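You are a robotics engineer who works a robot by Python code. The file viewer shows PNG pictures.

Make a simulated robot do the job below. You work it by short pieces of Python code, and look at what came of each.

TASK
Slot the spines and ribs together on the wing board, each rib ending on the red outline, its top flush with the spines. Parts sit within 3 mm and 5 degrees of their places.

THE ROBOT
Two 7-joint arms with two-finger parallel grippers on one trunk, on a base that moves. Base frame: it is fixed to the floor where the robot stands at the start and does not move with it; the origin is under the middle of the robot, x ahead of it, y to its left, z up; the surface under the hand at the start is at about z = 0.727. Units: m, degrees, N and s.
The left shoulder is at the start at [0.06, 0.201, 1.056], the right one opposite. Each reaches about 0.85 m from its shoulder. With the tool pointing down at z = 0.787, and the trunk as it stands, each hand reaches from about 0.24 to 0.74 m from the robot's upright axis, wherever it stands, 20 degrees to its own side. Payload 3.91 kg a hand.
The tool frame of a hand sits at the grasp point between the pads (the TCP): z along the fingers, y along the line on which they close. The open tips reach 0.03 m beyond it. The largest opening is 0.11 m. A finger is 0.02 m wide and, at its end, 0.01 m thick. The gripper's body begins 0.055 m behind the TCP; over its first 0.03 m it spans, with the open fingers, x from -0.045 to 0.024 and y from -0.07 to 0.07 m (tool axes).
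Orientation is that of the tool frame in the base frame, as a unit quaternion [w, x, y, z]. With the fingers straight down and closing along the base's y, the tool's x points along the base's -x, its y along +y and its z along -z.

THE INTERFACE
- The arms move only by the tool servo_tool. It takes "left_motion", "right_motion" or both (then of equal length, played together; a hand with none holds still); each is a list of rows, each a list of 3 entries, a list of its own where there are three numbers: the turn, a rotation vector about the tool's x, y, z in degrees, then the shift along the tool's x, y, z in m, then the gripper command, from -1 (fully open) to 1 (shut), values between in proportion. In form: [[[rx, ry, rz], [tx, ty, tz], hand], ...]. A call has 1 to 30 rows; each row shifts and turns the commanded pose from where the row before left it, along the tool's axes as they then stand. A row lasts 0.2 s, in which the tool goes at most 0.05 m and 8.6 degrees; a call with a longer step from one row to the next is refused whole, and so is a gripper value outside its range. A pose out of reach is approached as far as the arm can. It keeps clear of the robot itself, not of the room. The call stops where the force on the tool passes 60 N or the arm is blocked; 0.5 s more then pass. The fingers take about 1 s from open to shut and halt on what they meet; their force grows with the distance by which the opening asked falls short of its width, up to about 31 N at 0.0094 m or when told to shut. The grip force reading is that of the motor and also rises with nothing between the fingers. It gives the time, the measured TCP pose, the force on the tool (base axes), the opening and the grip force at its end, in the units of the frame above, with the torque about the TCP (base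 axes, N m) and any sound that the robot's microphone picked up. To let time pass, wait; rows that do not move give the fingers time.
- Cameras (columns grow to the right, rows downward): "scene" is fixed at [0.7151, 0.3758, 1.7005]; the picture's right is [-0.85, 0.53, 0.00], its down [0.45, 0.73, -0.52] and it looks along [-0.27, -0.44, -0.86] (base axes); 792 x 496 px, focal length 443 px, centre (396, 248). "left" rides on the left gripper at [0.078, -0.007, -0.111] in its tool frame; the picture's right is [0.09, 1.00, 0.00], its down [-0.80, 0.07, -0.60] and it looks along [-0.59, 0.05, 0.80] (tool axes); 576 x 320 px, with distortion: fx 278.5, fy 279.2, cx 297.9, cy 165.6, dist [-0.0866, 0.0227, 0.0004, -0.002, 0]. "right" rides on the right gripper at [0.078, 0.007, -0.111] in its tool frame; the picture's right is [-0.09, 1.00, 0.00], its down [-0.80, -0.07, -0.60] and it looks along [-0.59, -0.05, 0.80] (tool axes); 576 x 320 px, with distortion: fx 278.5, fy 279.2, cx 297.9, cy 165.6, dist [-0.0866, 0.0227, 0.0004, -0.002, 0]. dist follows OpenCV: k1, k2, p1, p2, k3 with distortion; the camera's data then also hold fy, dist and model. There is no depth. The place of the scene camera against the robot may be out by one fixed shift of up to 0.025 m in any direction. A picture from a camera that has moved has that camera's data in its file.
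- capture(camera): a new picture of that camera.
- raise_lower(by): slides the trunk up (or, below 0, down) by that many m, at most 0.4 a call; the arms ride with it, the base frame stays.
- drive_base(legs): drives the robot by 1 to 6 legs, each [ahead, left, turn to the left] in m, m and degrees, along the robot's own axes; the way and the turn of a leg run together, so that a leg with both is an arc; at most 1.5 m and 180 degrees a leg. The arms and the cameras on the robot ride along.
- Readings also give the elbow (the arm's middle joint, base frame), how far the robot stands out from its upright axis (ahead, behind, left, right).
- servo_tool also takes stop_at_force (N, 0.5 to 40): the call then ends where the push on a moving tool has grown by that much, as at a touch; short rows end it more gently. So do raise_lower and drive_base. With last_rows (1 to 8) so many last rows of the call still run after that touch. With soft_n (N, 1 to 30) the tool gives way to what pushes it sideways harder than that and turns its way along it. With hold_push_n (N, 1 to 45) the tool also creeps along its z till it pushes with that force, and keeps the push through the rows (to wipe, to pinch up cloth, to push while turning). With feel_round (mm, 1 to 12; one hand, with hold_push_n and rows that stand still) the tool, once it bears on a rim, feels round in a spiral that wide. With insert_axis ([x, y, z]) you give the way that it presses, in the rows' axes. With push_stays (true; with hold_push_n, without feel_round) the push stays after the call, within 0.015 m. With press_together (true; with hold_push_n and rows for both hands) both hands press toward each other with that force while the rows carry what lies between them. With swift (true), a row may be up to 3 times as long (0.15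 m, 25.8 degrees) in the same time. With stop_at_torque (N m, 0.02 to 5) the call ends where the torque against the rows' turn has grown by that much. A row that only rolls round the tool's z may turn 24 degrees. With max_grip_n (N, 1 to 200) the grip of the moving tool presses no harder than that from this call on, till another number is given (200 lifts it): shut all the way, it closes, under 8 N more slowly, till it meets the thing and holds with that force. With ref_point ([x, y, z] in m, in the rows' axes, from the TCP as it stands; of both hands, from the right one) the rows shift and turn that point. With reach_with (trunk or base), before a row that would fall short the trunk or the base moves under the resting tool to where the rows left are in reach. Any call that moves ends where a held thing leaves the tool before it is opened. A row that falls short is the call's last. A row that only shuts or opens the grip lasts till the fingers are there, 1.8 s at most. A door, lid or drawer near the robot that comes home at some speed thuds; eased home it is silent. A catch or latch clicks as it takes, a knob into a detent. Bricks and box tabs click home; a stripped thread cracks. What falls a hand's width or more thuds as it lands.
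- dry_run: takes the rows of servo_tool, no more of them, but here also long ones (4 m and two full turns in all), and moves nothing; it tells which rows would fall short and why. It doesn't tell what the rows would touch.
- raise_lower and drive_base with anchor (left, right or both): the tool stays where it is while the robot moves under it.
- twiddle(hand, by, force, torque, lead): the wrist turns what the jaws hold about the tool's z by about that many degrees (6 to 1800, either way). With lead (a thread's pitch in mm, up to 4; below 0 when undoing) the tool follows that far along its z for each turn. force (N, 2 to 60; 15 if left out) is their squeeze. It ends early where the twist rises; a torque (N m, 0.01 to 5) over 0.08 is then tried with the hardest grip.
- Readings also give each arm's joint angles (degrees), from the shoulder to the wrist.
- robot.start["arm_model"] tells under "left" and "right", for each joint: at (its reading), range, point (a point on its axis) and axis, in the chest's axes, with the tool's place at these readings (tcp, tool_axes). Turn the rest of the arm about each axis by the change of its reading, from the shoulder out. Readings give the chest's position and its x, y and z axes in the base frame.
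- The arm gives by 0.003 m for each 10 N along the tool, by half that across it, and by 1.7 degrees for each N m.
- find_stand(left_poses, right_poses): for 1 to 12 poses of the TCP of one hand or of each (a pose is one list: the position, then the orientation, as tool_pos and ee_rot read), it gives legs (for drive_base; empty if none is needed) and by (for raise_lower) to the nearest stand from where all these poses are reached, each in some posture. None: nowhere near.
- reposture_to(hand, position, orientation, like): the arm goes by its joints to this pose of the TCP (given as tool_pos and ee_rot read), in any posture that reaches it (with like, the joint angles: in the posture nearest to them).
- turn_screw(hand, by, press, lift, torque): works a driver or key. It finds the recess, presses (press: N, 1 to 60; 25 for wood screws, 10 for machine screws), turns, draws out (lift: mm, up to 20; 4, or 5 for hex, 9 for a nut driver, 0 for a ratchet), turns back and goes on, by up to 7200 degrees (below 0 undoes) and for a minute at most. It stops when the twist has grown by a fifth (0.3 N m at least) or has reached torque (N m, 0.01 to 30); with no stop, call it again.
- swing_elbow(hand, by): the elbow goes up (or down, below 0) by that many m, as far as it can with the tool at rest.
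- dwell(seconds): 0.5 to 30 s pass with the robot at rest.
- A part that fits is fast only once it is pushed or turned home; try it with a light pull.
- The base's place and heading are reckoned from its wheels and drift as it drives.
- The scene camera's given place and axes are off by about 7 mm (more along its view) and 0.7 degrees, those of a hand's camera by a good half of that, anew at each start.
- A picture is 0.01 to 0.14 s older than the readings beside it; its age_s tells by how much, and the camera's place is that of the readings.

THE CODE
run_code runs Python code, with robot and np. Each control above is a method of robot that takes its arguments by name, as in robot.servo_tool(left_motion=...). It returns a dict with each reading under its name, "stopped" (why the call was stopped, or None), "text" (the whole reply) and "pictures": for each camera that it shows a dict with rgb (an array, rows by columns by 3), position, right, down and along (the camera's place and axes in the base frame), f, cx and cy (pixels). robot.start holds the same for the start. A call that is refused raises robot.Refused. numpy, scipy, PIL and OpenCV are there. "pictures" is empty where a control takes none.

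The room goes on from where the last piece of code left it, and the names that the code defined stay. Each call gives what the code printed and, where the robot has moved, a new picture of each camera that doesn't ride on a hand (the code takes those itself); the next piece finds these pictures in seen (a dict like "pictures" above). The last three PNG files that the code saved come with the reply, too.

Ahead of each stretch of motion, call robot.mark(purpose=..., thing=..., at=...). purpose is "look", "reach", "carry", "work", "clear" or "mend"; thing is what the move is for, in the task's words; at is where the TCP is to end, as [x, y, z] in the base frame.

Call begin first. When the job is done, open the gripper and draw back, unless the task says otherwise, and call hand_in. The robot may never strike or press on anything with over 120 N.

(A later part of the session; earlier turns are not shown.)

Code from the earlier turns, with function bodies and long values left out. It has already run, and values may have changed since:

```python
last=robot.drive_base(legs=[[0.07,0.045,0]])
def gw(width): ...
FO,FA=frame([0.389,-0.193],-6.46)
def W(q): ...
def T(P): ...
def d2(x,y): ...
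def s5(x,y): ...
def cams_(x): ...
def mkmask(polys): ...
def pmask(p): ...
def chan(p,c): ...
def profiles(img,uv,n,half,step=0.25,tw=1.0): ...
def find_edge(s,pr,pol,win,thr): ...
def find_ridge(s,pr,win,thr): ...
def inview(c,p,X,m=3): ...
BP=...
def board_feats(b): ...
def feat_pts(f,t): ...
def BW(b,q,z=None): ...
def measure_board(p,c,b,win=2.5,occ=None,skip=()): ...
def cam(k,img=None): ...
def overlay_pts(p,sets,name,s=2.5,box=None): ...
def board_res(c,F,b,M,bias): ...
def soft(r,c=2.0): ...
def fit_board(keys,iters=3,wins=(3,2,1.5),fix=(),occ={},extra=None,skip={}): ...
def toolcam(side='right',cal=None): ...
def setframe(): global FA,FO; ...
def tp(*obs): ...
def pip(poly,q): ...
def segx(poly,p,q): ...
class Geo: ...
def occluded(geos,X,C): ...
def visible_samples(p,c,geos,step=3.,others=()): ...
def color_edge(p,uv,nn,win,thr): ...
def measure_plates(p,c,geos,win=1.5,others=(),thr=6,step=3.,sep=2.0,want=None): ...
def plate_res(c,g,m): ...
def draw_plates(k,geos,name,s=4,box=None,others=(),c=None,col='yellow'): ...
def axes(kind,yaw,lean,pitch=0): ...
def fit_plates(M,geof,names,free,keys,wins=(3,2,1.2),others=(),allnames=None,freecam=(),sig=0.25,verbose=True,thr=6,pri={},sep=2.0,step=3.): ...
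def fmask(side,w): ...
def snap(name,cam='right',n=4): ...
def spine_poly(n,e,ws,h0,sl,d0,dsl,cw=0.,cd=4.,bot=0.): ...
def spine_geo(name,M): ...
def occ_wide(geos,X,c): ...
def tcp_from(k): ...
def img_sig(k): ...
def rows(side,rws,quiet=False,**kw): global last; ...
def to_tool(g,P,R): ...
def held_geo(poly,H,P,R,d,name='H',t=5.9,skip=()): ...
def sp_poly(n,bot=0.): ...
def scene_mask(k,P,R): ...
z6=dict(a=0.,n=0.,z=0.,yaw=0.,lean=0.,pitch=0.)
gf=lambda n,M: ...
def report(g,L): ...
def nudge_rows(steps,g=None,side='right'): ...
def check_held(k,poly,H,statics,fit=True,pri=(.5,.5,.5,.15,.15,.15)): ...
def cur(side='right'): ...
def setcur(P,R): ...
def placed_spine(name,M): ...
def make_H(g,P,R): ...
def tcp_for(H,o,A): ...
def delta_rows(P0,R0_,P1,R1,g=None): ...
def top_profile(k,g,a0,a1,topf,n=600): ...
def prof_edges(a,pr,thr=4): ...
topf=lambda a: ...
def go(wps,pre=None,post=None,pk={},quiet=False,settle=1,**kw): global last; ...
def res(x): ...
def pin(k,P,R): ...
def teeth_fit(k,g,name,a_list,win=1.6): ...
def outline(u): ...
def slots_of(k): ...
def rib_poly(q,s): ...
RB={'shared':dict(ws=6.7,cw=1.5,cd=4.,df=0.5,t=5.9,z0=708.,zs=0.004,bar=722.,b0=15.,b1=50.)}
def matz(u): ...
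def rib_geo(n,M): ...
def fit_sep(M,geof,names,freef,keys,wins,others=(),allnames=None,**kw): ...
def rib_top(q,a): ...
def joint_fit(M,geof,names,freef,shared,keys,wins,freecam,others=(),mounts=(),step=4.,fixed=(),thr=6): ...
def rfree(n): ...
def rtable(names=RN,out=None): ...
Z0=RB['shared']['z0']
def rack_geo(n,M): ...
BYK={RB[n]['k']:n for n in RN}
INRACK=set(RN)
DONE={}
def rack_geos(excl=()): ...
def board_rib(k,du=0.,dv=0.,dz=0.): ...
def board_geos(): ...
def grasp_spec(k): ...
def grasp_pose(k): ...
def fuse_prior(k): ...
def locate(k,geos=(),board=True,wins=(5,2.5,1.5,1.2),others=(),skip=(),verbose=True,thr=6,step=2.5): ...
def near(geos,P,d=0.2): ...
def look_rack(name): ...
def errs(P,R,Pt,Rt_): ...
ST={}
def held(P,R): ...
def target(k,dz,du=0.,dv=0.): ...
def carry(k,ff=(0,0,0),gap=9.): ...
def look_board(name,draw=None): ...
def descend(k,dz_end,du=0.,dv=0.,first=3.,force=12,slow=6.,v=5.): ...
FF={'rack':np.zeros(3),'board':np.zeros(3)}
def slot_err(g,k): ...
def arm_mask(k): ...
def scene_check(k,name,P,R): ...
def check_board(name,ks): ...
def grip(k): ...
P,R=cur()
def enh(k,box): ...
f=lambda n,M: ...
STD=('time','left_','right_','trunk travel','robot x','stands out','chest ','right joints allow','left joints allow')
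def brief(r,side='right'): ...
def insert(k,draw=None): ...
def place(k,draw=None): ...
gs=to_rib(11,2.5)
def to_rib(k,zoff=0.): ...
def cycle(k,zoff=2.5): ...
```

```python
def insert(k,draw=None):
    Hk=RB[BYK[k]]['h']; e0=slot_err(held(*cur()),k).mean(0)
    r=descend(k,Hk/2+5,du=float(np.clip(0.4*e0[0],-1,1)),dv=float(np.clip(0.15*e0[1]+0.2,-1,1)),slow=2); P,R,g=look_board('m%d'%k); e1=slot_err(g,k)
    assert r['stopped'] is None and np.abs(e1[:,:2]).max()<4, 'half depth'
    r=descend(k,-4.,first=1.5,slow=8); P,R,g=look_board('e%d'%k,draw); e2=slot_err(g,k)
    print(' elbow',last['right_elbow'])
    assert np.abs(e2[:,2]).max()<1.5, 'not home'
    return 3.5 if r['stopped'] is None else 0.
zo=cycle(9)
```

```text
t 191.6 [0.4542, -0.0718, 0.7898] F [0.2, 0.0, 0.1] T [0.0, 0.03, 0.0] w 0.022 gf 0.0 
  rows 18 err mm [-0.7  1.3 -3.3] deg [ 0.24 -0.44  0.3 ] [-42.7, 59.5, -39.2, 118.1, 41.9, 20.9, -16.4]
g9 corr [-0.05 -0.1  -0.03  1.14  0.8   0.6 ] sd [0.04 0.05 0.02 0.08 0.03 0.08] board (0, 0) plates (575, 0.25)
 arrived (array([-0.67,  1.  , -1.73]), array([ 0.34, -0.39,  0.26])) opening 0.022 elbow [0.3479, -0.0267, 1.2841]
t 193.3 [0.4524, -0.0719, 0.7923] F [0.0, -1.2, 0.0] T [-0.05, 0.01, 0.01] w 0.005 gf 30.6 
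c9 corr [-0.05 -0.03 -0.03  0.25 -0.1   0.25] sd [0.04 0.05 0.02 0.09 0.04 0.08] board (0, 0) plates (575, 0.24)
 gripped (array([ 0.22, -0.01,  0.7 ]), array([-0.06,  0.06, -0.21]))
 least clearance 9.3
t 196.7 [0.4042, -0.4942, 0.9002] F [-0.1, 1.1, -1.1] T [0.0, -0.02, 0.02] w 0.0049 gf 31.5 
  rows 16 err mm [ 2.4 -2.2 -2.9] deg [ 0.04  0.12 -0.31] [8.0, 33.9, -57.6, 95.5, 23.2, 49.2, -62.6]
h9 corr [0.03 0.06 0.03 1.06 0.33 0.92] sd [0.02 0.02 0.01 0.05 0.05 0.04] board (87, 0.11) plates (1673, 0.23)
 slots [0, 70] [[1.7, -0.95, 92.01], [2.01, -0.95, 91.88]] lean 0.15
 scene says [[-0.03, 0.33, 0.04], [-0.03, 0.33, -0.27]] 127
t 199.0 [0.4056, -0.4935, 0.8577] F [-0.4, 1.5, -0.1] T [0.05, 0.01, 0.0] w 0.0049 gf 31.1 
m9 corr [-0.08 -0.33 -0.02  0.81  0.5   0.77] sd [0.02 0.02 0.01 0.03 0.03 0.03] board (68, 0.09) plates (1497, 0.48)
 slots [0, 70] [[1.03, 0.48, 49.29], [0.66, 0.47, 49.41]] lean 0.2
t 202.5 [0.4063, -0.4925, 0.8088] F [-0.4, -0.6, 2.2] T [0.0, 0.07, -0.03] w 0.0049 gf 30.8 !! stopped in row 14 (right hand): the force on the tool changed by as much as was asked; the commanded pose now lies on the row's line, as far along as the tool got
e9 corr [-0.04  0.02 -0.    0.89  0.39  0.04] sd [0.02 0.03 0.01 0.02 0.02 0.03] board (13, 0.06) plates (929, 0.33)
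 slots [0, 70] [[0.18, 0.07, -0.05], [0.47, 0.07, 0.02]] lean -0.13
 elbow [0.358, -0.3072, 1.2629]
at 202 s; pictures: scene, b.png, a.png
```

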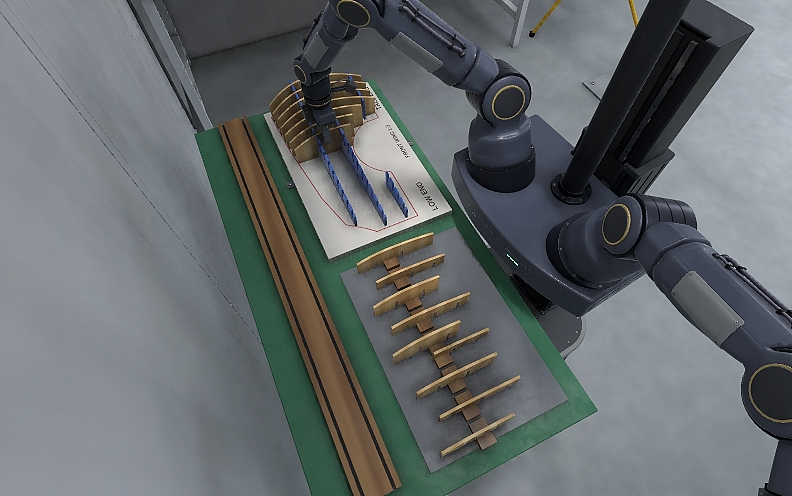

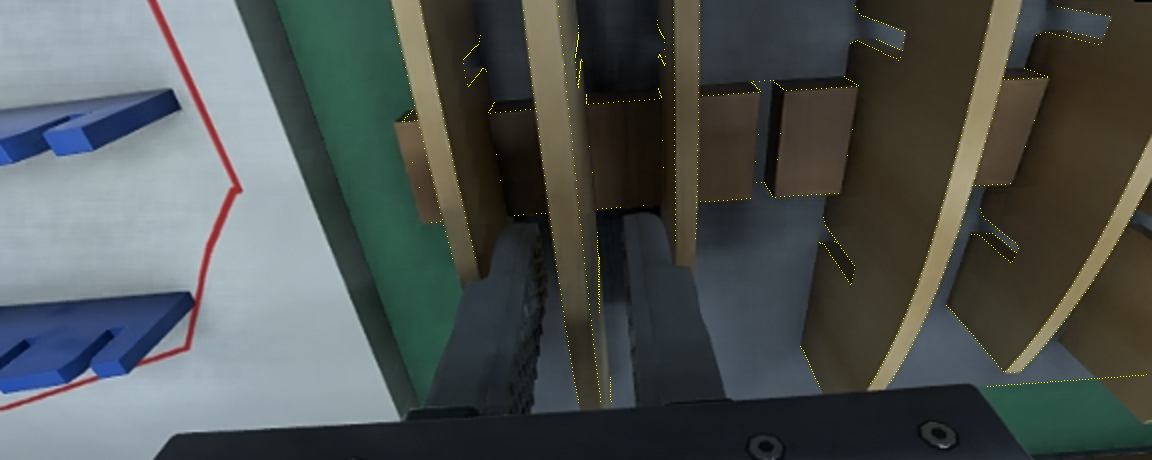

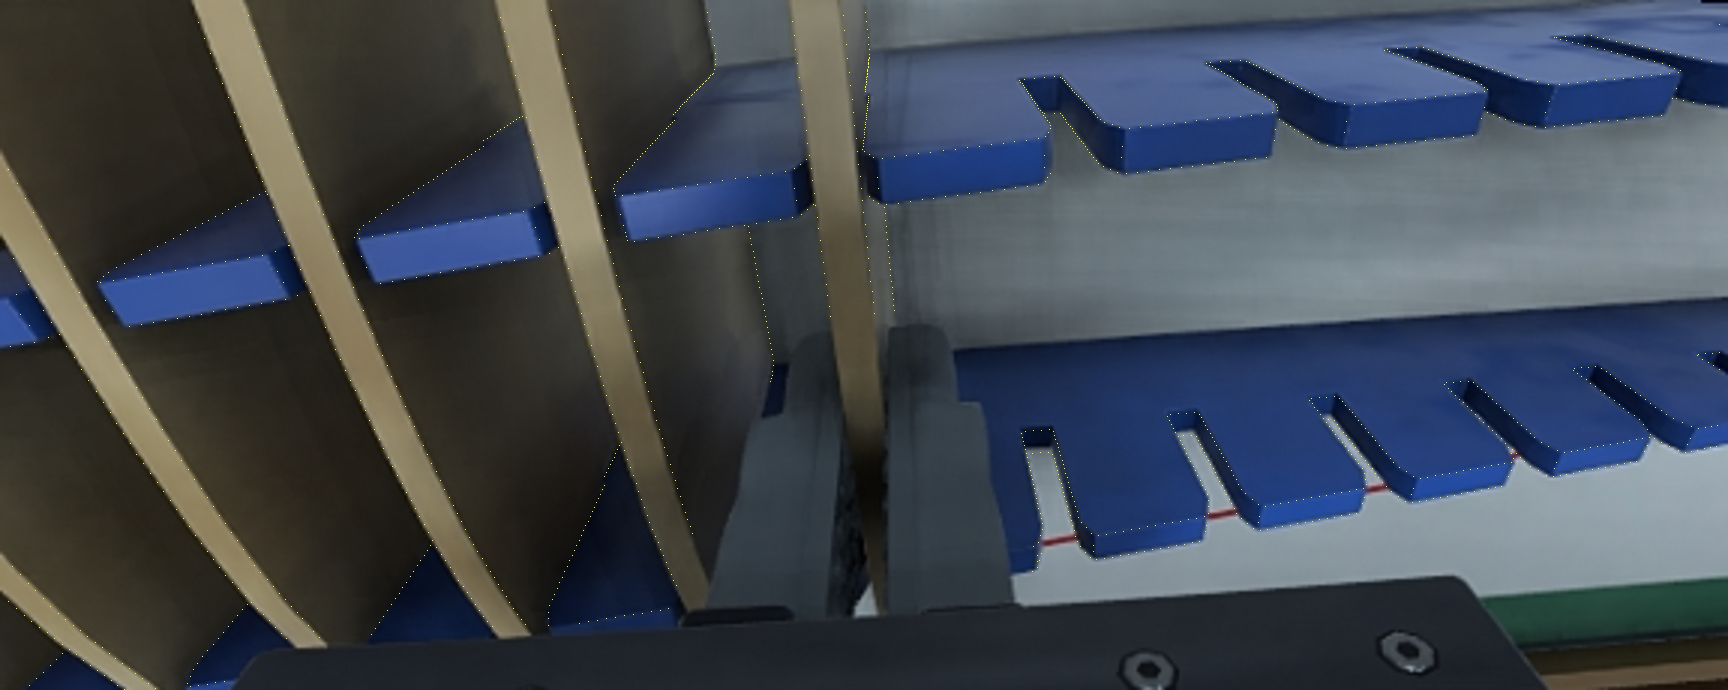

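```python
zo=cycle(8,zo*0.7)
```

```text
t 207.1 [0.4738, 0.1377, 0.7867] F [0.1, -0.3, 0.1] T [0.02, 0.01, 0.0] w 0.0221 gf 0.1 
  rows 21 err mm [-1.2 -1.9 -1.6] deg [-0.22 -0.35  0.07] [-66.1, 78.6, -42.5, 91.6, 45.7, 42.4, 14.0]
g8 corr [0.02 0.06 0.01 0.33 0.27 0.7 ] sd [0.01 0.04 0.01 0.05 0.03 0.03] board (0, 0) plates (913, 0.29)
 arrived (array([-0.78, -1.24, -0.22]), array([-0.31, -0.26,  0.14])) opening 0.022 elbow [0.2657, 0.1054, 1.2259]
t 208.3 [0.4749, 0.136, 0.7874] F [-1.4, 0.2, 2.4] T [0.0, -0.04, 0.0] w 0.0052 gf 31.0 
c8 corr [-0.19  0.03 -0.    0.54  0.41  0.84] sd [0.02 0.04 0.01 0.05 0.03 0.03] board (0, 0) plates (875, 0.29)
 gripped (array([ 0.11, -0.33,  0.49]), array([ 0.22, -0.22,  0.08]))
 least clearance 9.4
t 212.5 [0.4097, -0.4641, 0.8874] F [0.2, 1.0, -0.1] T [0.0, 0.0, -0.02] w 0.0052 gf 31.2 
  rows 20 err mm [ 3.9  0.3 -5.9] deg [-0.14  0.47  0.04] [4.4, 34.1, -57.3, 100.6, 24.0, 44.9, -61.4]
h8 corr [-0.08 -0.06 -0.03  0.63 -0.1   0.72] sd [0.01 0.02 0.01 0.04 0.04 0.04] board (87, 0.11) plates (1640, 0.27)
 slots [0, 70] [[2.68, 0.22, 83.73], [2.54, 0.22, 83.6]] lean 0.48
 scene says [[-0.05, 0.29, -0.42], [-0.04, 0.29, -0.52]] 106
t 214.8 [0.4086, -0.4601, 0.8499] F [0.3, 0.7, -0.3] T [0.01, 0.0, -0.02] w 0.0052 gf 31.1 
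m8 corr [ 0.02  0.11  0.01  1.07  0.43 -0.3 ] sd [0.01 0.02 0.01 0.03 0.03 0.03] board (63, 0.13) plates (1451, 0.26)
 slots [0, 70] [[-0.07, -0.33, 45.47], [-0.19, -0.33, 45.6]] lean -0.22
t 218.4 [0.4091, -0.4598, 0.8046] F [-0.9, -1.1, 1.9] T [-0.05, -0.03, 0.03] w 0.0052 gf 30.8 !! stopped in row 14 (right hand): the force on the tool changed by as much as was asked; the commanded pose now lies on the row's line, as far along as the tool got
e8 corr [-0.07 -0.27 -0.08  0.32  0.11  0.16] sd [0.02 0.03 0.01 0.02 0.02 0.03] board (14, 0.15) plates (871, 0.3)
 slots [0, 70] [[-0.46, -0.25, -0.19], [-0.06, -0.25, 0.18]] lean -0.06
 elbow [0.3565, -0.2958, 1.2665]
at 218 s; pictures: scene, b.png, a.png
```

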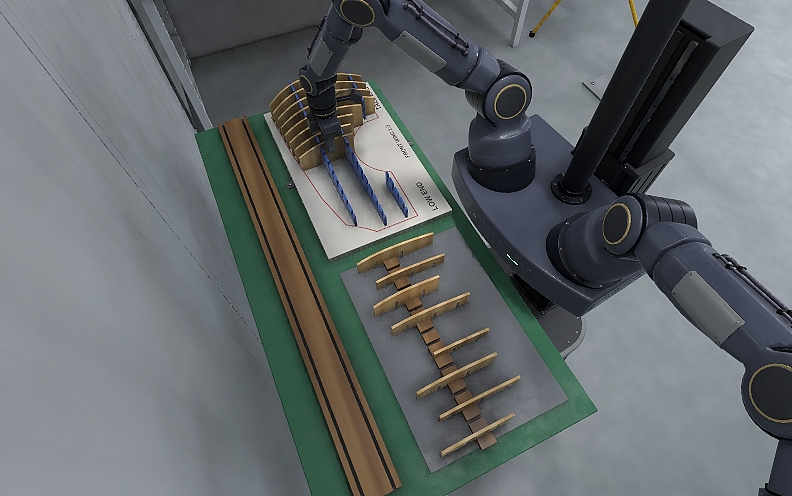

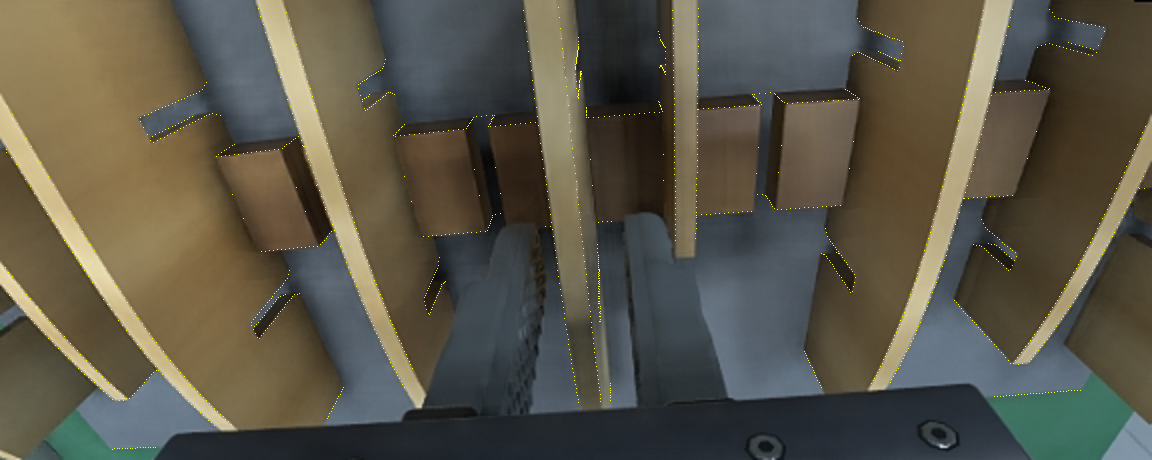

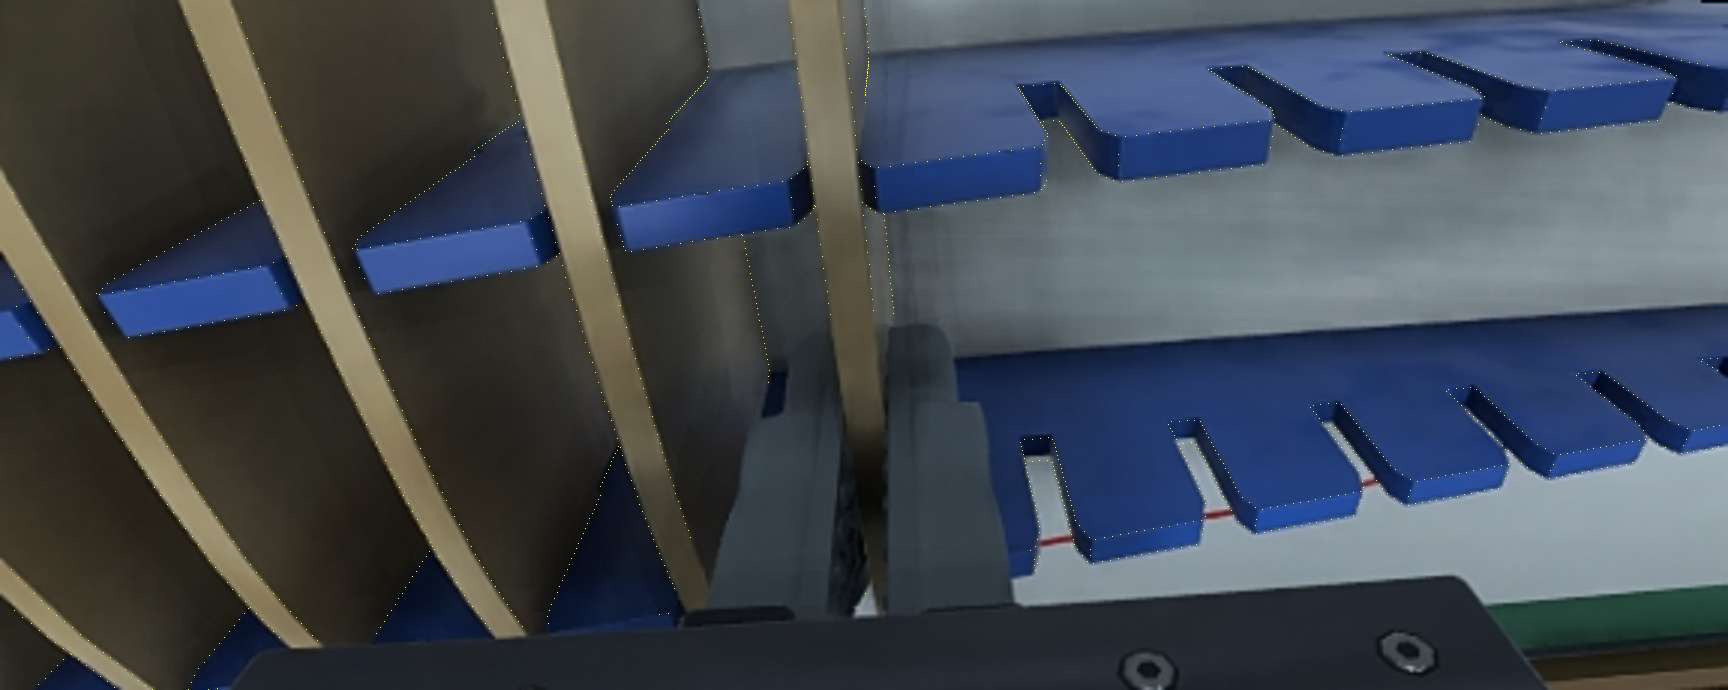

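```python
def place(k,draw=None):
    Hk=RB[BYK[k]]['h']
    carry(k,ff=(-1.5,0,0),gap=13.); P,R,g=look_board('h%d'%k); e0=slot_err(g,k)
    assert np.abs(e0[:,:2]).max()<8 and e0[:,2].min()>Hk+1, 'hover off'
    d=scene_check(k,'Sh%d'%k,P,R); assert np.abs(d-[0,0.5,0]).max()<1.8,'slipped?'
    return insert(k,draw)
zo=cycle(7,zo*0.7)
```

```text
t 224.0 [0.4973, 0.3469, 0.7844] F [-0.4, -0.9, -0.4] T [-0.02, -0.01, -0.01] w 0.0303 gf 0.1 
  rows 25 err mm [-1.6 -1.6  1.4] deg [-0.49  0.44  0.19] [-63.1, 100.9, -45.8, 34.4, 40.3, 69.4, 48.2]
g7 corr [ 0.07 -0.1   0.06  0.54 -0.12  0.92] sd [0.03 0.05 0.02 0.09 0.04 0.1 ] board (0, 0) plates (493, 0.27)
 arrived (array([-0.68, -0.59,  2.96]), array([-0.43,  0.49,  0.18])) opening 0.03 elbow [0.2813, 0.145, 1.0981]
t 225.4 [0.4978, 0.3442, 0.7822] F [-1.5, 1.2, 0.0] T [0.07, 0.02, -0.05] w 0.0051 gf 30.9 
c7 corr [ 0.05 -0.11  0.01  0.94  1.14  0.42] sd [0.04 0.05 0.02 0.09 0.05 0.11] board (0, 0) plates (483, 0.36)
 gripped (array([ 0.06, -0.25,  0.53]), array([ 0.21, -0.45,  0.03]))
 least clearance 13.1
t 230.9 [0.4094, -0.4279, 0.8849] F [0.1, 0.2, -0.2] T [0.0, 0.0, -0.01] w 0.0051 gf 31.0 
  rows 24 err mm [ 1.5 -4.  -1.8] deg [-0.22 -0.11  0.04] [-2.3, 33.2, -59.0, 106.7, 23.2, 40.8, -57.7]
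h7 corr [-0.03 -0.28 -0.06 -0.74  1.08  1.02] sd [0.01 0.02 0.01 0.04 0.04 0.03] board (93, 0.2) plates (1656, 0.26)
 slots [0, 70] [[-0.25, -4.44, 86.58], [-0.28, -4.44, 86.71]] lean -0.13
 scene says [[-0.02, 1.12, 0.16], [-0.02, 1.11, -0.41]] 118
t 233.3 [0.4177, -0.4287, 0.8409] F [0.3, 0.5, -0.8] T [-0.03, 0.0, 0.01] w 0.0051 gf 31.0 
m7 corr [ 0.04 -0.26 -0.04 -0.13 -0.25  0.06] sd [0.01 0.02 0.01 0.03 0.03 0.03] board (66, 0.21) plates (1295, 0.3)
 slots [0, 70] [[0.01, 3.95, 41.29], [0.0, 3.95, 41.59]] lean 0.32
t 236.3 [0.4124, -0.4293, 0.7989] F [-0.8, 0.1, 8.6] T [-0.07, -0.24, 0.02] w 0.0051 gf 31.1 
e7 corr [ 0.09 -0.05  0.12  0.93  0.06  0.64] sd [0.02 0.03 0.01 0.02 0.02 0.03] board (13, 0.07) plates (878, 0.27)
 slots [0, 70] [[-0.04, 0.13, -0.14], [0.05, 0.13, -0.28]] lean -0.1
 elbow [0.3618, -0.2789, 1.2741]
at 236 s; pictures: scene, b.png, a.png
```

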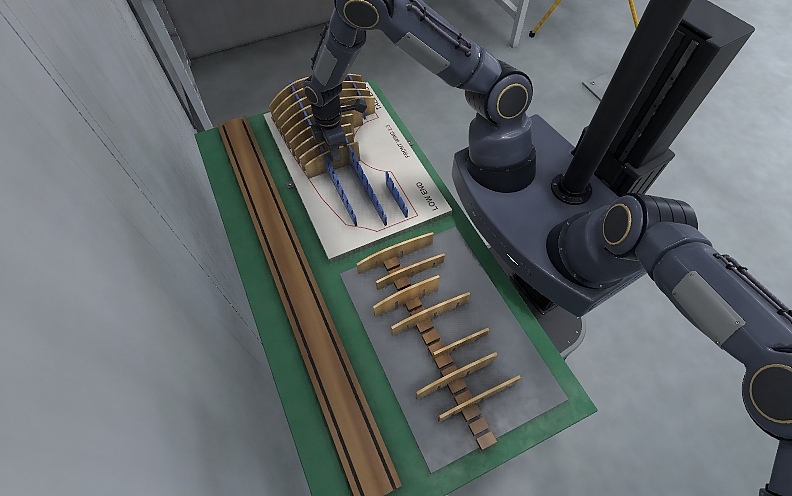

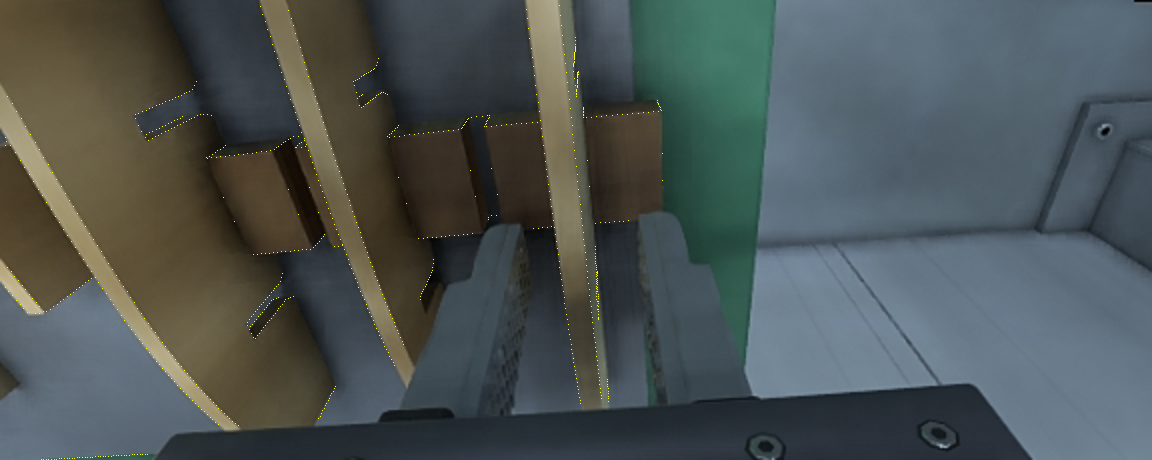

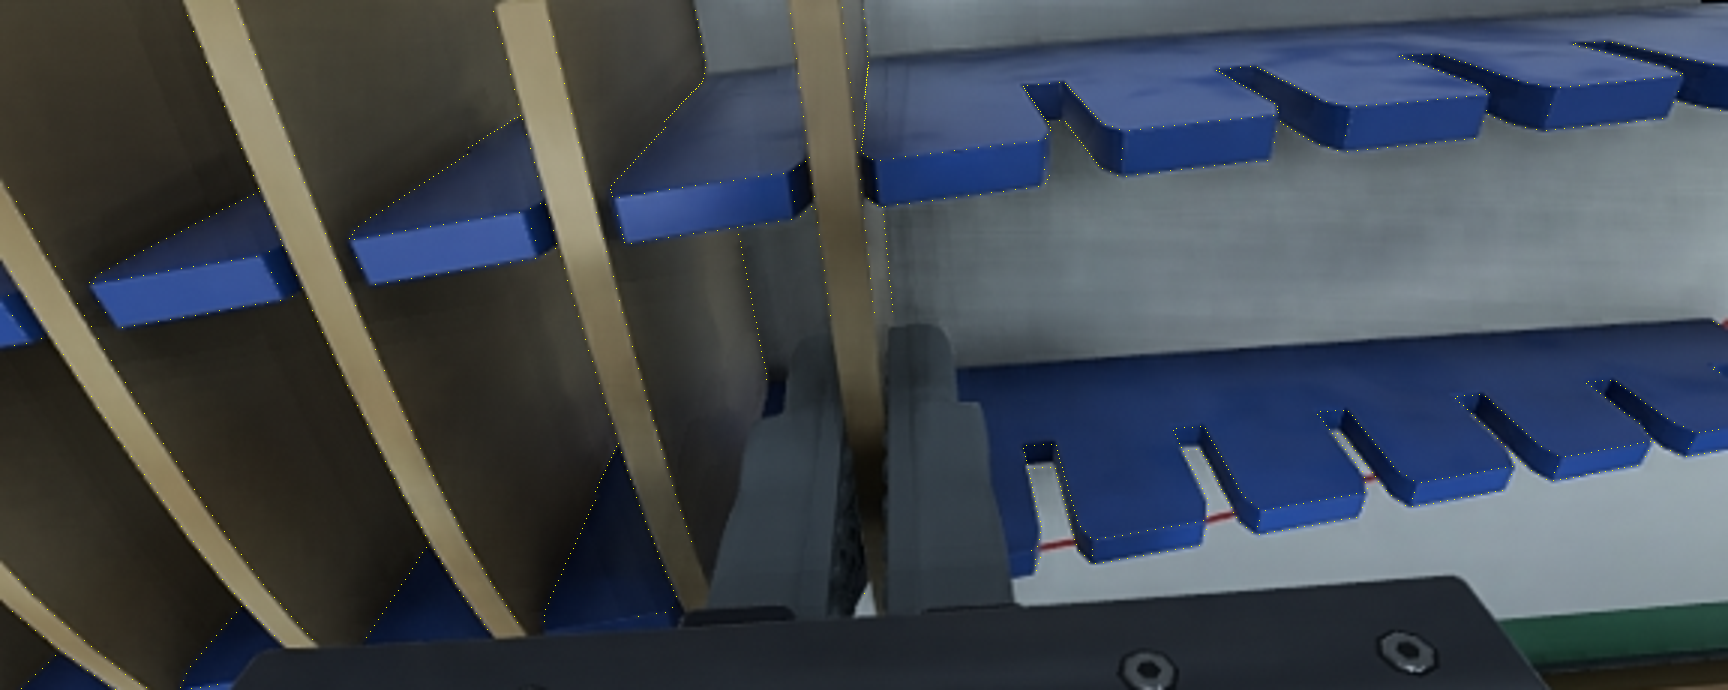

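```python
def insert(k,draw=None):
    Hk=RB[BYK[k]]['h']; e0=slot_err(held(*cur()),k).mean(0)
    r=descend(k,Hk/2+5,du=float(np.clip(0.35*e0[0],-1,1)),dv=float(np.clip(0.35*e0[1],-1.5,1.5)),slow=2); P,R,g=look_board('m%d'%k); e1=slot_err(g,k)
    assert r['stopped'] is None and np.abs(e1[:,:2]).max()<5, 'half depth'
    r=descend(k,-4.,first=1.5,slow=8); P,R,g=look_board('e%d'%k,draw); e2=slot_err(g,k)
    print(' elbow',last['right_elbow'],last['right_joint angles'])
    assert np.abs(e2[:,2]).max()<1.5, 'not home'
    return 3.5 if r['stopped'] is None else 0.
zo=cycle(6,zo*0.7)
```

```text
t 241.2 [0.4569, 0.0199, 0.7776] F [-0.5, 0.5, 0.0] T [-0.04, -0.03, -0.01] w 0.0303 gf 0.1 
  rows 17 err mm [-2.3 -2.3 -0.7] deg [-0.36 -0.01 -0.16] [-55.0, 69.2, -39.7, 109.7, 48.1, 28.3, -5.7]
g6 corr [-0.05  0.    0.06  0.58 -0.28  0.81] sd [0.02 0.04 0.01 0.06 0.03 0.03] board (0, 0) plates (694, 0.27)
 arrived (array([-0.91, -1.82,  1.55]), array([-0.31, -0.07, -0.1 ])) opening 0.03 elbow [0.3114, 0.0454, 1.2577]
t 242.7 [0.4591, 0.0189, 0.7761] F [1.0, 0.5, 1.7] T [0.0, -0.03, 0.01] w 0.0052 gf 31.2 
c6 corr [-0.02 -0.05  0.05  0.76 -0.43  0.76] sd [0.02 0.04 0.01 0.05 0.03 0.03] board (0, 0) plates (694, 0.24)
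 gripped (array([-0.2 ,  1.08,  0.36]), array([ 0.14, -0.04, -0.09]))
 least clearance 13.3
t 246.2 [0.4158, -0.3962, 0.875] F [0.6, -0.1, -0.5] T [-0.02, 0.03, -0.04] w 0.0052 gf 31.3 
  rows 16 err mm [ 1.2  1.4 -2. ] deg [-0.16  0.23  0.27] [-6.7, 34.6, -59.2, 110.2, 25.1, 38.2, -55.9]
h6 corr [ 0.02 -0.02  0.02  0.9   0.18  0.2 ] sd [0.01 0.02 0.01 0.04 0.04 0.03] board (86, 0.13) plates (1513, 0.26)
 slots [0, 70] [[0.11, 2.24, 81.1], [-0.36, 2.24, 80.98]] lean 0.23
 scene says [[0.01, 0.06, -0.18], [-0.02, 0.05, -0.55]] 113
t 248.7 [0.4149, -0.3956, 0.8342] F [0.0, -0.3, -0.2] T [0.0, 0.01, -0.02] w 0.0052 gf 30.7 
m6 corr [ 0.08  0.01 -0.05  0.81 -0.6   0.32] sd [0.01 0.02 0.01 0.03 0.03 0.03] board (70, 0.13) plates (1263, 0.25)
 slots [0, 70] [[-0.18, 1.5, 40.39], [0.05, 1.5, 40.21]] lean 0.13
t 251.8 [0.4117, -0.3953, 0.7943] F [2.6, 0.1, 2.5] T [-0.02, 0.06, 0.02] w 0.0052 gf 31.2 !! stopped in row 12 (right hand): the force on the tool changed by as much as was asked; the commanded pose now lies on the row's line, as far along as the tool got
e6 corr [ 0.09  0.16 -0.01  1.67 -0.73  0.12] sd [0.01 0.03 0.01 0.02 0.02 0.03] board (19, 0.13) plates (876, 0.26)
 slots [0, 70] [[0.05, -0.27, 0.14], [0.29, -0.27, 0.14]] lean -0.12
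 elbow [0.3593, -0.2709, 1.2788] [7.8, 42.7, -44.8, 110.3, 33.0, 25.8, -62.6]
at 252 s; pictures: scene, b.png, a.png
```

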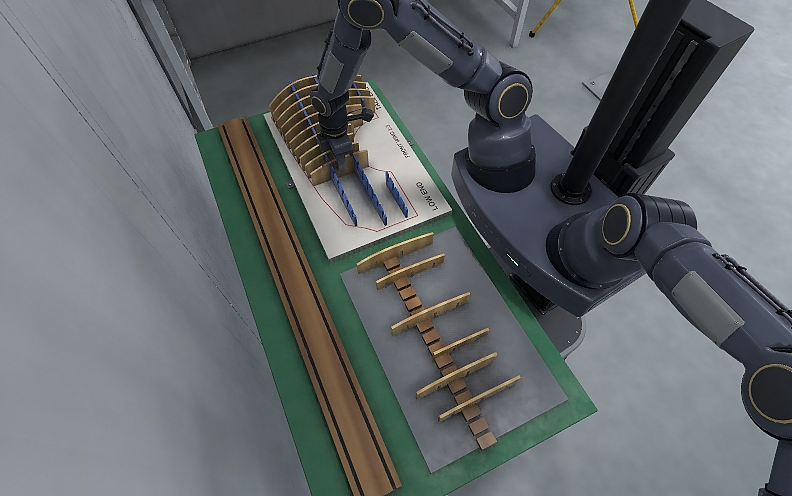

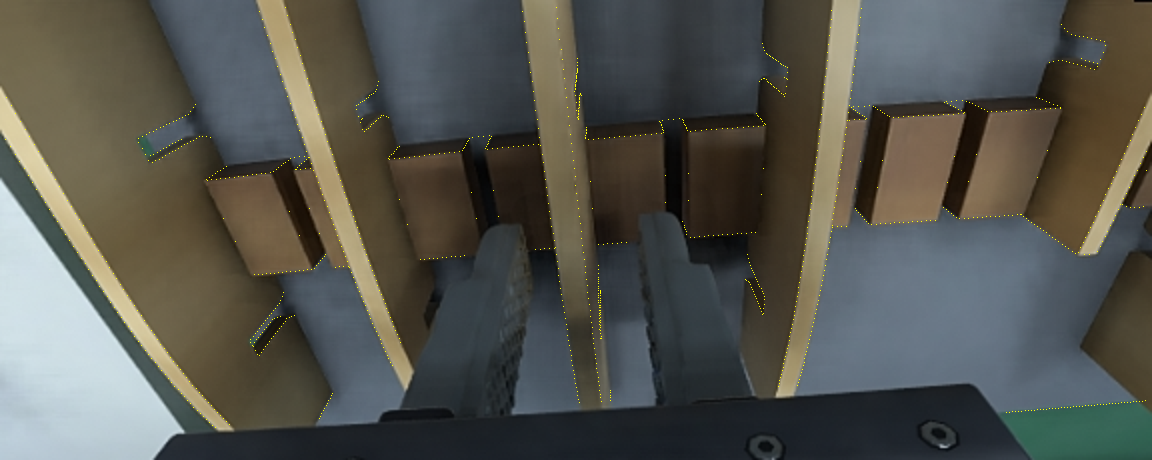

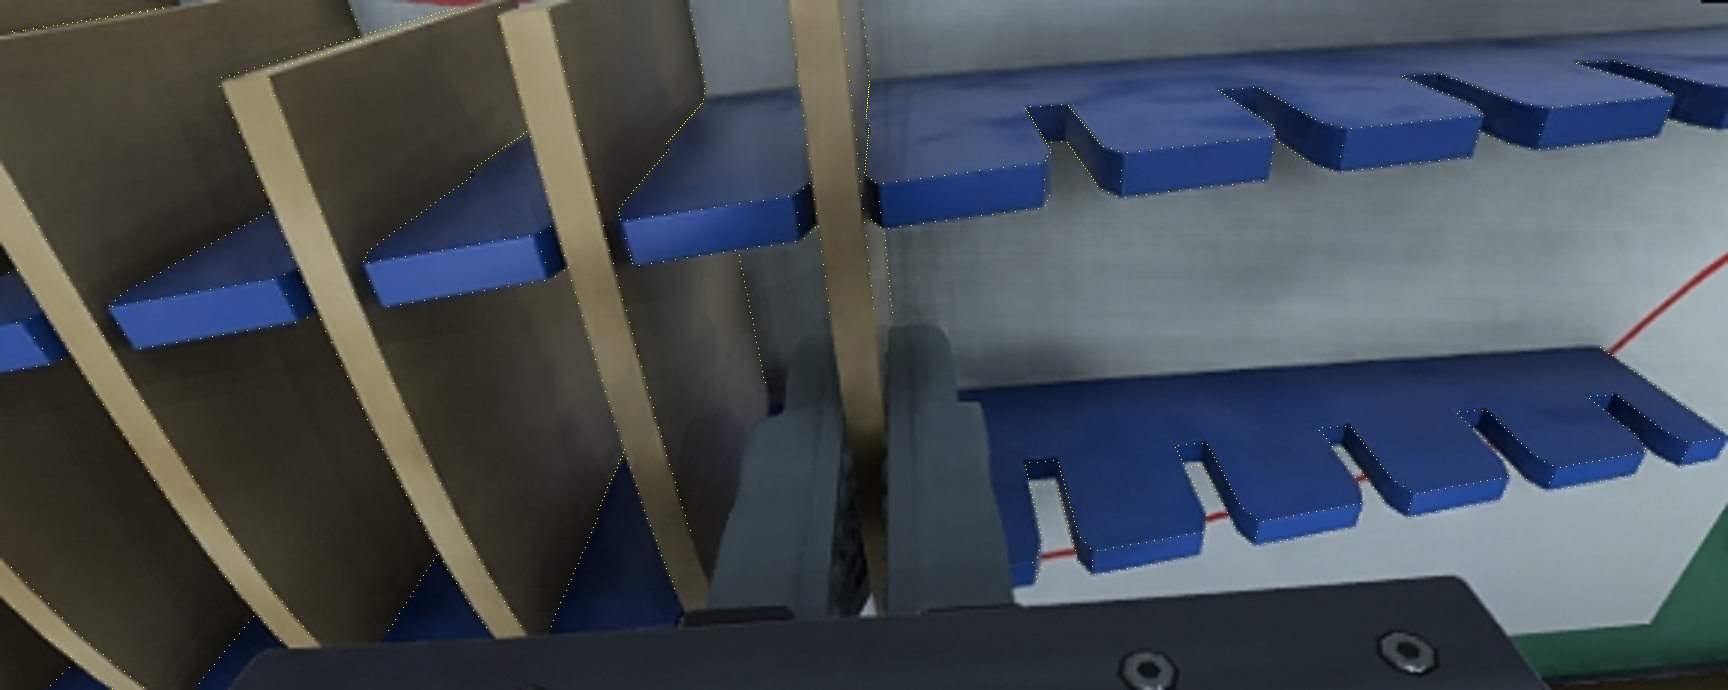

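```python
zo=cycle(5,zo*0.7)
```

```text
t 257.1 [0.462, 0.2282, 0.7721] F [-0.2, -0.5, 0.3] T [0.0, -0.04, 0.01] w 0.0304 gf 0.0 
  rows 21 err mm [ 0.4 -6.2 -1.2] deg [ 0.21  0.13 -0.17] [-71.3, 87.5, -42.7, 76.9, 46.2, 48.9, 27.3]
g5 corr [-0.22 -0.01  0.02  0.87 -0.07 -0.  ] sd [0.02 0.05 0.01 0.06 0.03 0.05] board (0, 0) plates (618, 0.31)
 arrived (array([ 0.74, -4.64,  0.61]), array([ 0.25, -0.1 , -0.02])) opening 0.03 elbow [0.238, 0.1406, 1.1829]
t 258.3 [0.4682, 0.2273, 0.7729] F [-0.9, -0.2, -0.9] T [0.01, 0.01, -0.01] w 0.0051 gf 30.8 
c5 corr [-0.06 -0.03 -0.03  0.16  1.21 -0.33] sd [0.02 0.05 0.01 0.06 0.03 0.05] board (0, 0) plates (601, 0.29)
 gripped (array([-0.01,  0.24, -0.01]), array([-0.31, -0.02, -0.02]))
 least clearance 13.2
t 262.6 [0.4056, -0.3601, 0.8655] F [0.1, 1.1, -0.1] T [0.01, -0.01, -0.03] w 0.0051 gf 30.9 
  rows 20 err mm [-1.5  1.7 -1. ] deg [-0.05  0.1  -0.08] [-10.9, 34.0, -58.6, 116.3, 24.6, 33.4, -52.4]
h5 corr [ 0.06  0.03 -0.02  1.12 -0.56  0.21] sd [0.01 0.02 0.01 0.04 0.04 0.03] board (82, 0.16) plates (1516, 0.25)
 slots [0, 70] [[-1.69, 3.57, 77.64], [-1.59, 3.57, 77.55]] lean 0.17
 scene says [[0.07, -1.13, -0.66], [-0.03, -1.13, -1.01]] 111
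t 265.1 [0.4034, -0.3623, 0.8262] F [0.4, 0.8, -0.1] T [0.01, 0.03, 0.02] w 0.0051 gf 31.3 
m5 corr [ 0.02  0.14 -0.07  1.3  -0.65 -0.  ] sd [0.01 0.03 0.01 0.03 0.03 0.03] board (47, 0.33) plates (1234, 0.31)
 slots [0, 70] [[-0.12, 0.95, 36.8], [-0.3, 0.95, 36.8]] lean -0.04
t 267.8 [0.4031, -0.3631, 0.7904] F [-1.1, 0.9, 6.9] T [0.03, -0.01, 0.01] w 0.0051 gf 30.8 
e5 corr [-0.08 -0.23 -0.01  0.58  0.24 -0.08] sd [0.01 0.03 0.01 0.02 0.03 0.03] board (36, 0.25) plates (821, 0.49)
 slots [0, 70] [[0.72, 0.3, -0.02], [0.43, 0.3, 0.3]] lean -0.14
 elbow [0.3575, -0.2633, 1.2872] [5.7, 42.2, -42.6, 115.4, 32.4, 21.2, -60.2]
at 268 s; pictures: scene, b.png, a.png
```

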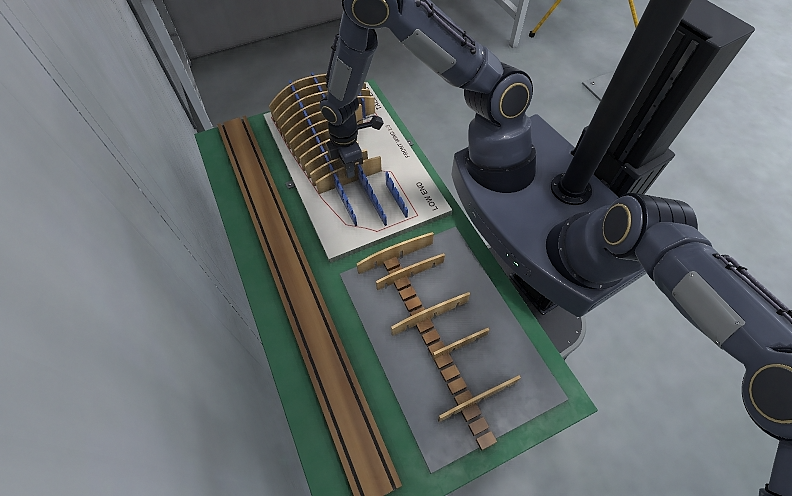

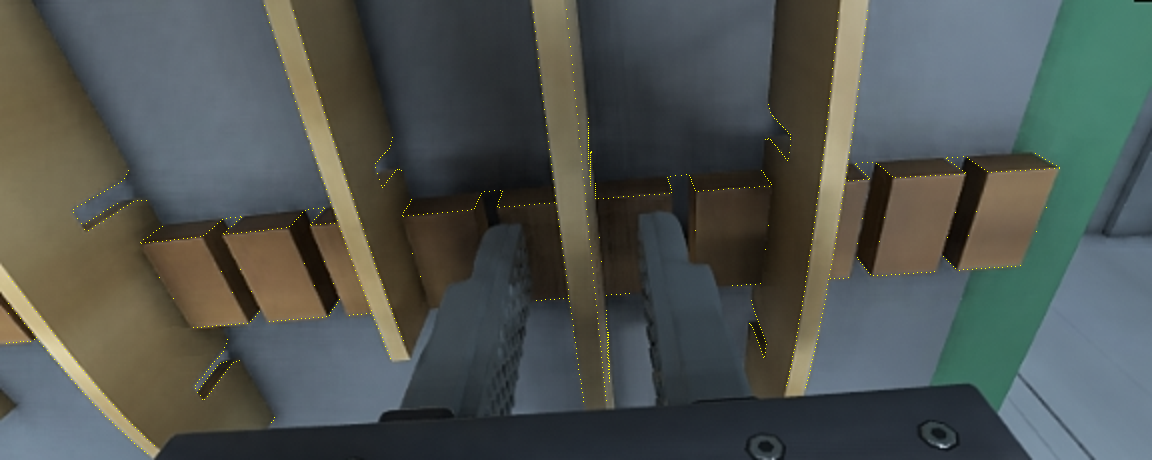

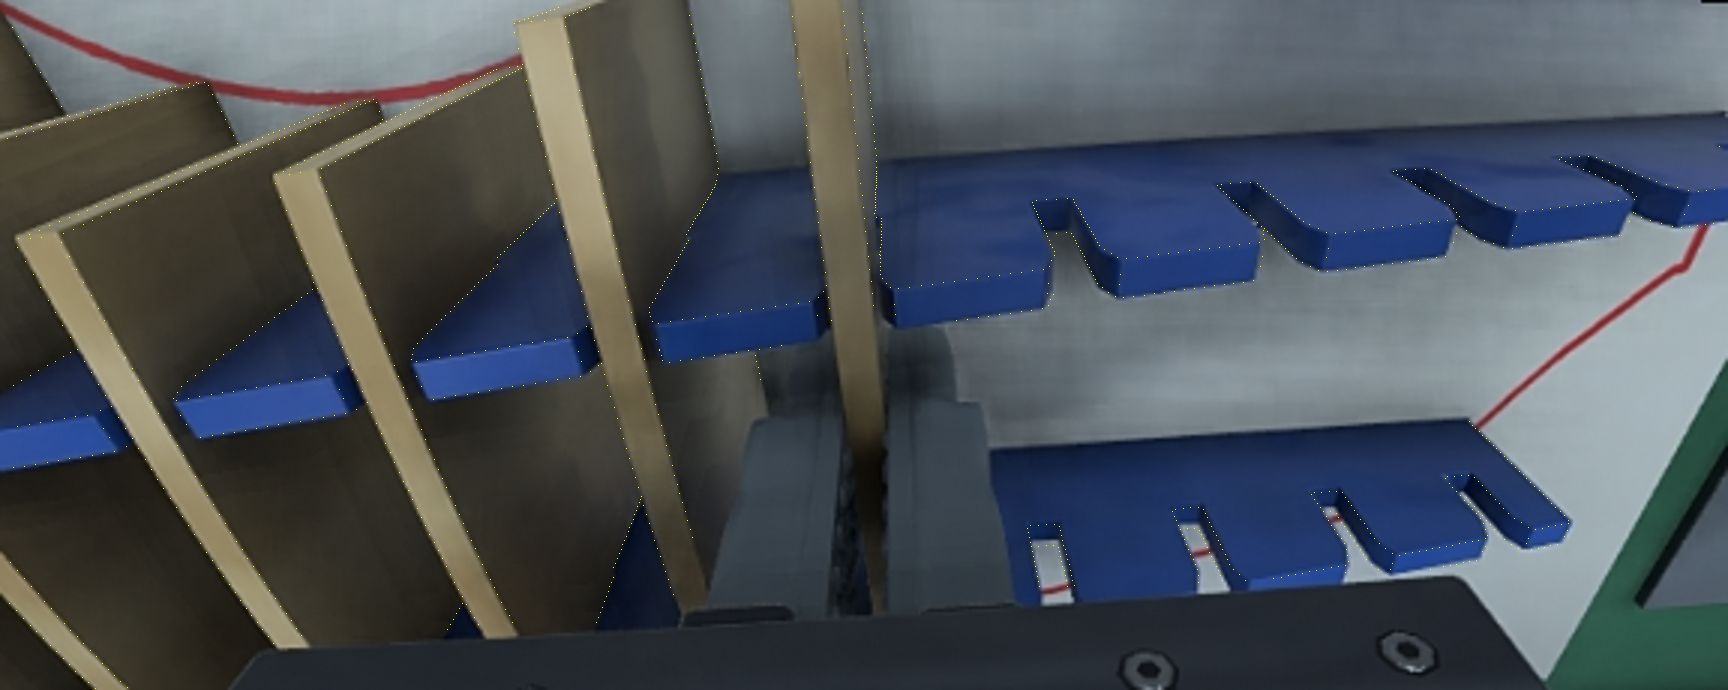

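```python
def grasp_spec(k):
    q=RB[BYK[k]]; gv=34. if k else 32.; top=float(rib_top(q,gv)); return gv,max(top-5,48.),15.
def to_rib(k,zoff=0.):
    P,R=cur(); P=P-[0,0,zoff/1000]; setcur(P,R); kp=ST['k']; DONE[kp]=True
    Pg,Rg=grasp_pose(k); q=RB[BYK[k]]; w=0.03; o=gw(w); o0=gw(0.016)
    z1=(BP['z']+RB[BYK[kp]]['h']+20+30)/1000; z2=(Z0+max(RB[m]['h'] for m in INRACK)+22+30)/1000
    Pa=Pg+np.array([0.7,1.0,3.5])/1000@FA; t0=T(P); t1=T(Pa)
    wps=[(W([t0[0],t0[1],z1]),R,o0),(W([t1[0],t1[1],z2+0.008]),Rg,o),(Pa,Rg,o)]; pk=dict(v=0.047,acc=0.014,blend=[0.022,0.025])
    robot.mark(purpose='reach',thing='rib for station %d'%(k+1),at=Pg.tolist())
    go(wps,pre=o0,pk=pk)
    P,R,gs=look_rack('g%d'%k); e=errs(P,R,Pg,Rg); print(' arrived',e,'opening',w,'elbow',last['right_elbow']); assert np.abs(e[0]).max()<8; return gs
zo=cycle(4,zo*0.7)
```

```text
t 271.6 [0.4414, -0.1003, 0.7685] F [0.1, -0.6, -1.3] T [-0.03, 0.0, 0.0] w 0.0302 gf 0.1 
  rows 13 err mm [-1.3  0.6 -2.3] deg [-0.09 -0.03 -0.07] [-35.3, 65.6, -42.2, 109.6, 37.8, 38.8, -17.9]
g4 corr [ 0.03 -0.04  0.03  0.92 -0.11 -0.23] sd [0.05 0.06 0.02 0.09 0.03 0.15] board (0, 0) plates (346, 0.28)
 arrived (array([-0.53,  2.14,  0.97]), array([-0.07, -0.04,  0.06])) opening 0.03 elbow [0.3813, -0.0361, 1.2503]
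t 272.8 [0.4401, -0.102, 0.7662] F [0.2, 0.2, -1.1] T [-0.01, 0.01, 0.02] w 0.0051 gf 30.9 
c4 corr [ 0.08 -0.1  -0.02 -0.45  0.61 -0.02] sd [0.06 0.06 0.02 0.09 0.04 0.17] board (0, 0) plates (327, 0.28)
 gripped (array([ 0.21, -0.27, -0.14]), array([ 0.09,  0.29, -0.23]))
 least clearance 13.2
t 275.4 [0.4139, -0.3316, 0.8583] F [0.2, -1.2, 0.3] T [0.01, -0.01, 0.0] w 0.0051 gf 30.6 
  rows 12 err mm [ 1.2 -0.1  1.8] deg [-0.16 -0.27 -0.18] [-16.0, 45.2, -60.0, 108.9, 19.7, 48.3, -39.8]
h4 corr [-0.12 -0.18  0.02 -0.73  1.6   0.69] sd [0.02 0.04 0.01 0.06 0.05 0.04] board (64, 0.28) plates (1194, 0.38)
 slots [0, 70] [[-1.58, -1.01, 75.13], [-1.37, -1.01, 75.23]] lean -0.36
 scene says [[-0.03, 1.67, 0.09], [-0.01, 1.67, -0.39]] 109
t 277.8 [0.4129, -0.3301, 0.816] F [0.1, 1.0, -0.4] T [0.01, 0.03, -0.02] w 0.0051 gf 30.9 
m4 corr [-0.05  0.06 -0.06  0.48  0.83  0.91] sd [0.01 0.03 0.01 0.03 0.04 0.03] board (53, 0.2) plates (950, 0.38)
 slots [0, 70] [[-1.43, -0.44, 32.23], [-1.73, -0.44, 32.29]] lean 0.07
t 280.3 [0.413, -0.3322, 0.7842] F [-1.6, 1.1, 9.6] T [-0.02, -0.18, -0.05] w 0.0051 gf 31.7 
e4 corr [-0.1   0.06  0.01  0.4   0.55 -0.11] sd [0.01 0.03 0.01 0.02 0.03 0.03] board (42, 0.14) plates (641, 0.39)
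 slots [0, 70] [[0.04, -0.75, 0.34], [0.13, -0.75, 0.08]] lean 0.02
 elbow [0.4027, -0.1986, 1.2533] [-5.7, 54.2, -51.0, 106.8, 26.2, 39.4, -44.0]
at 280 s; pictures: scene, b.png, a.png
```

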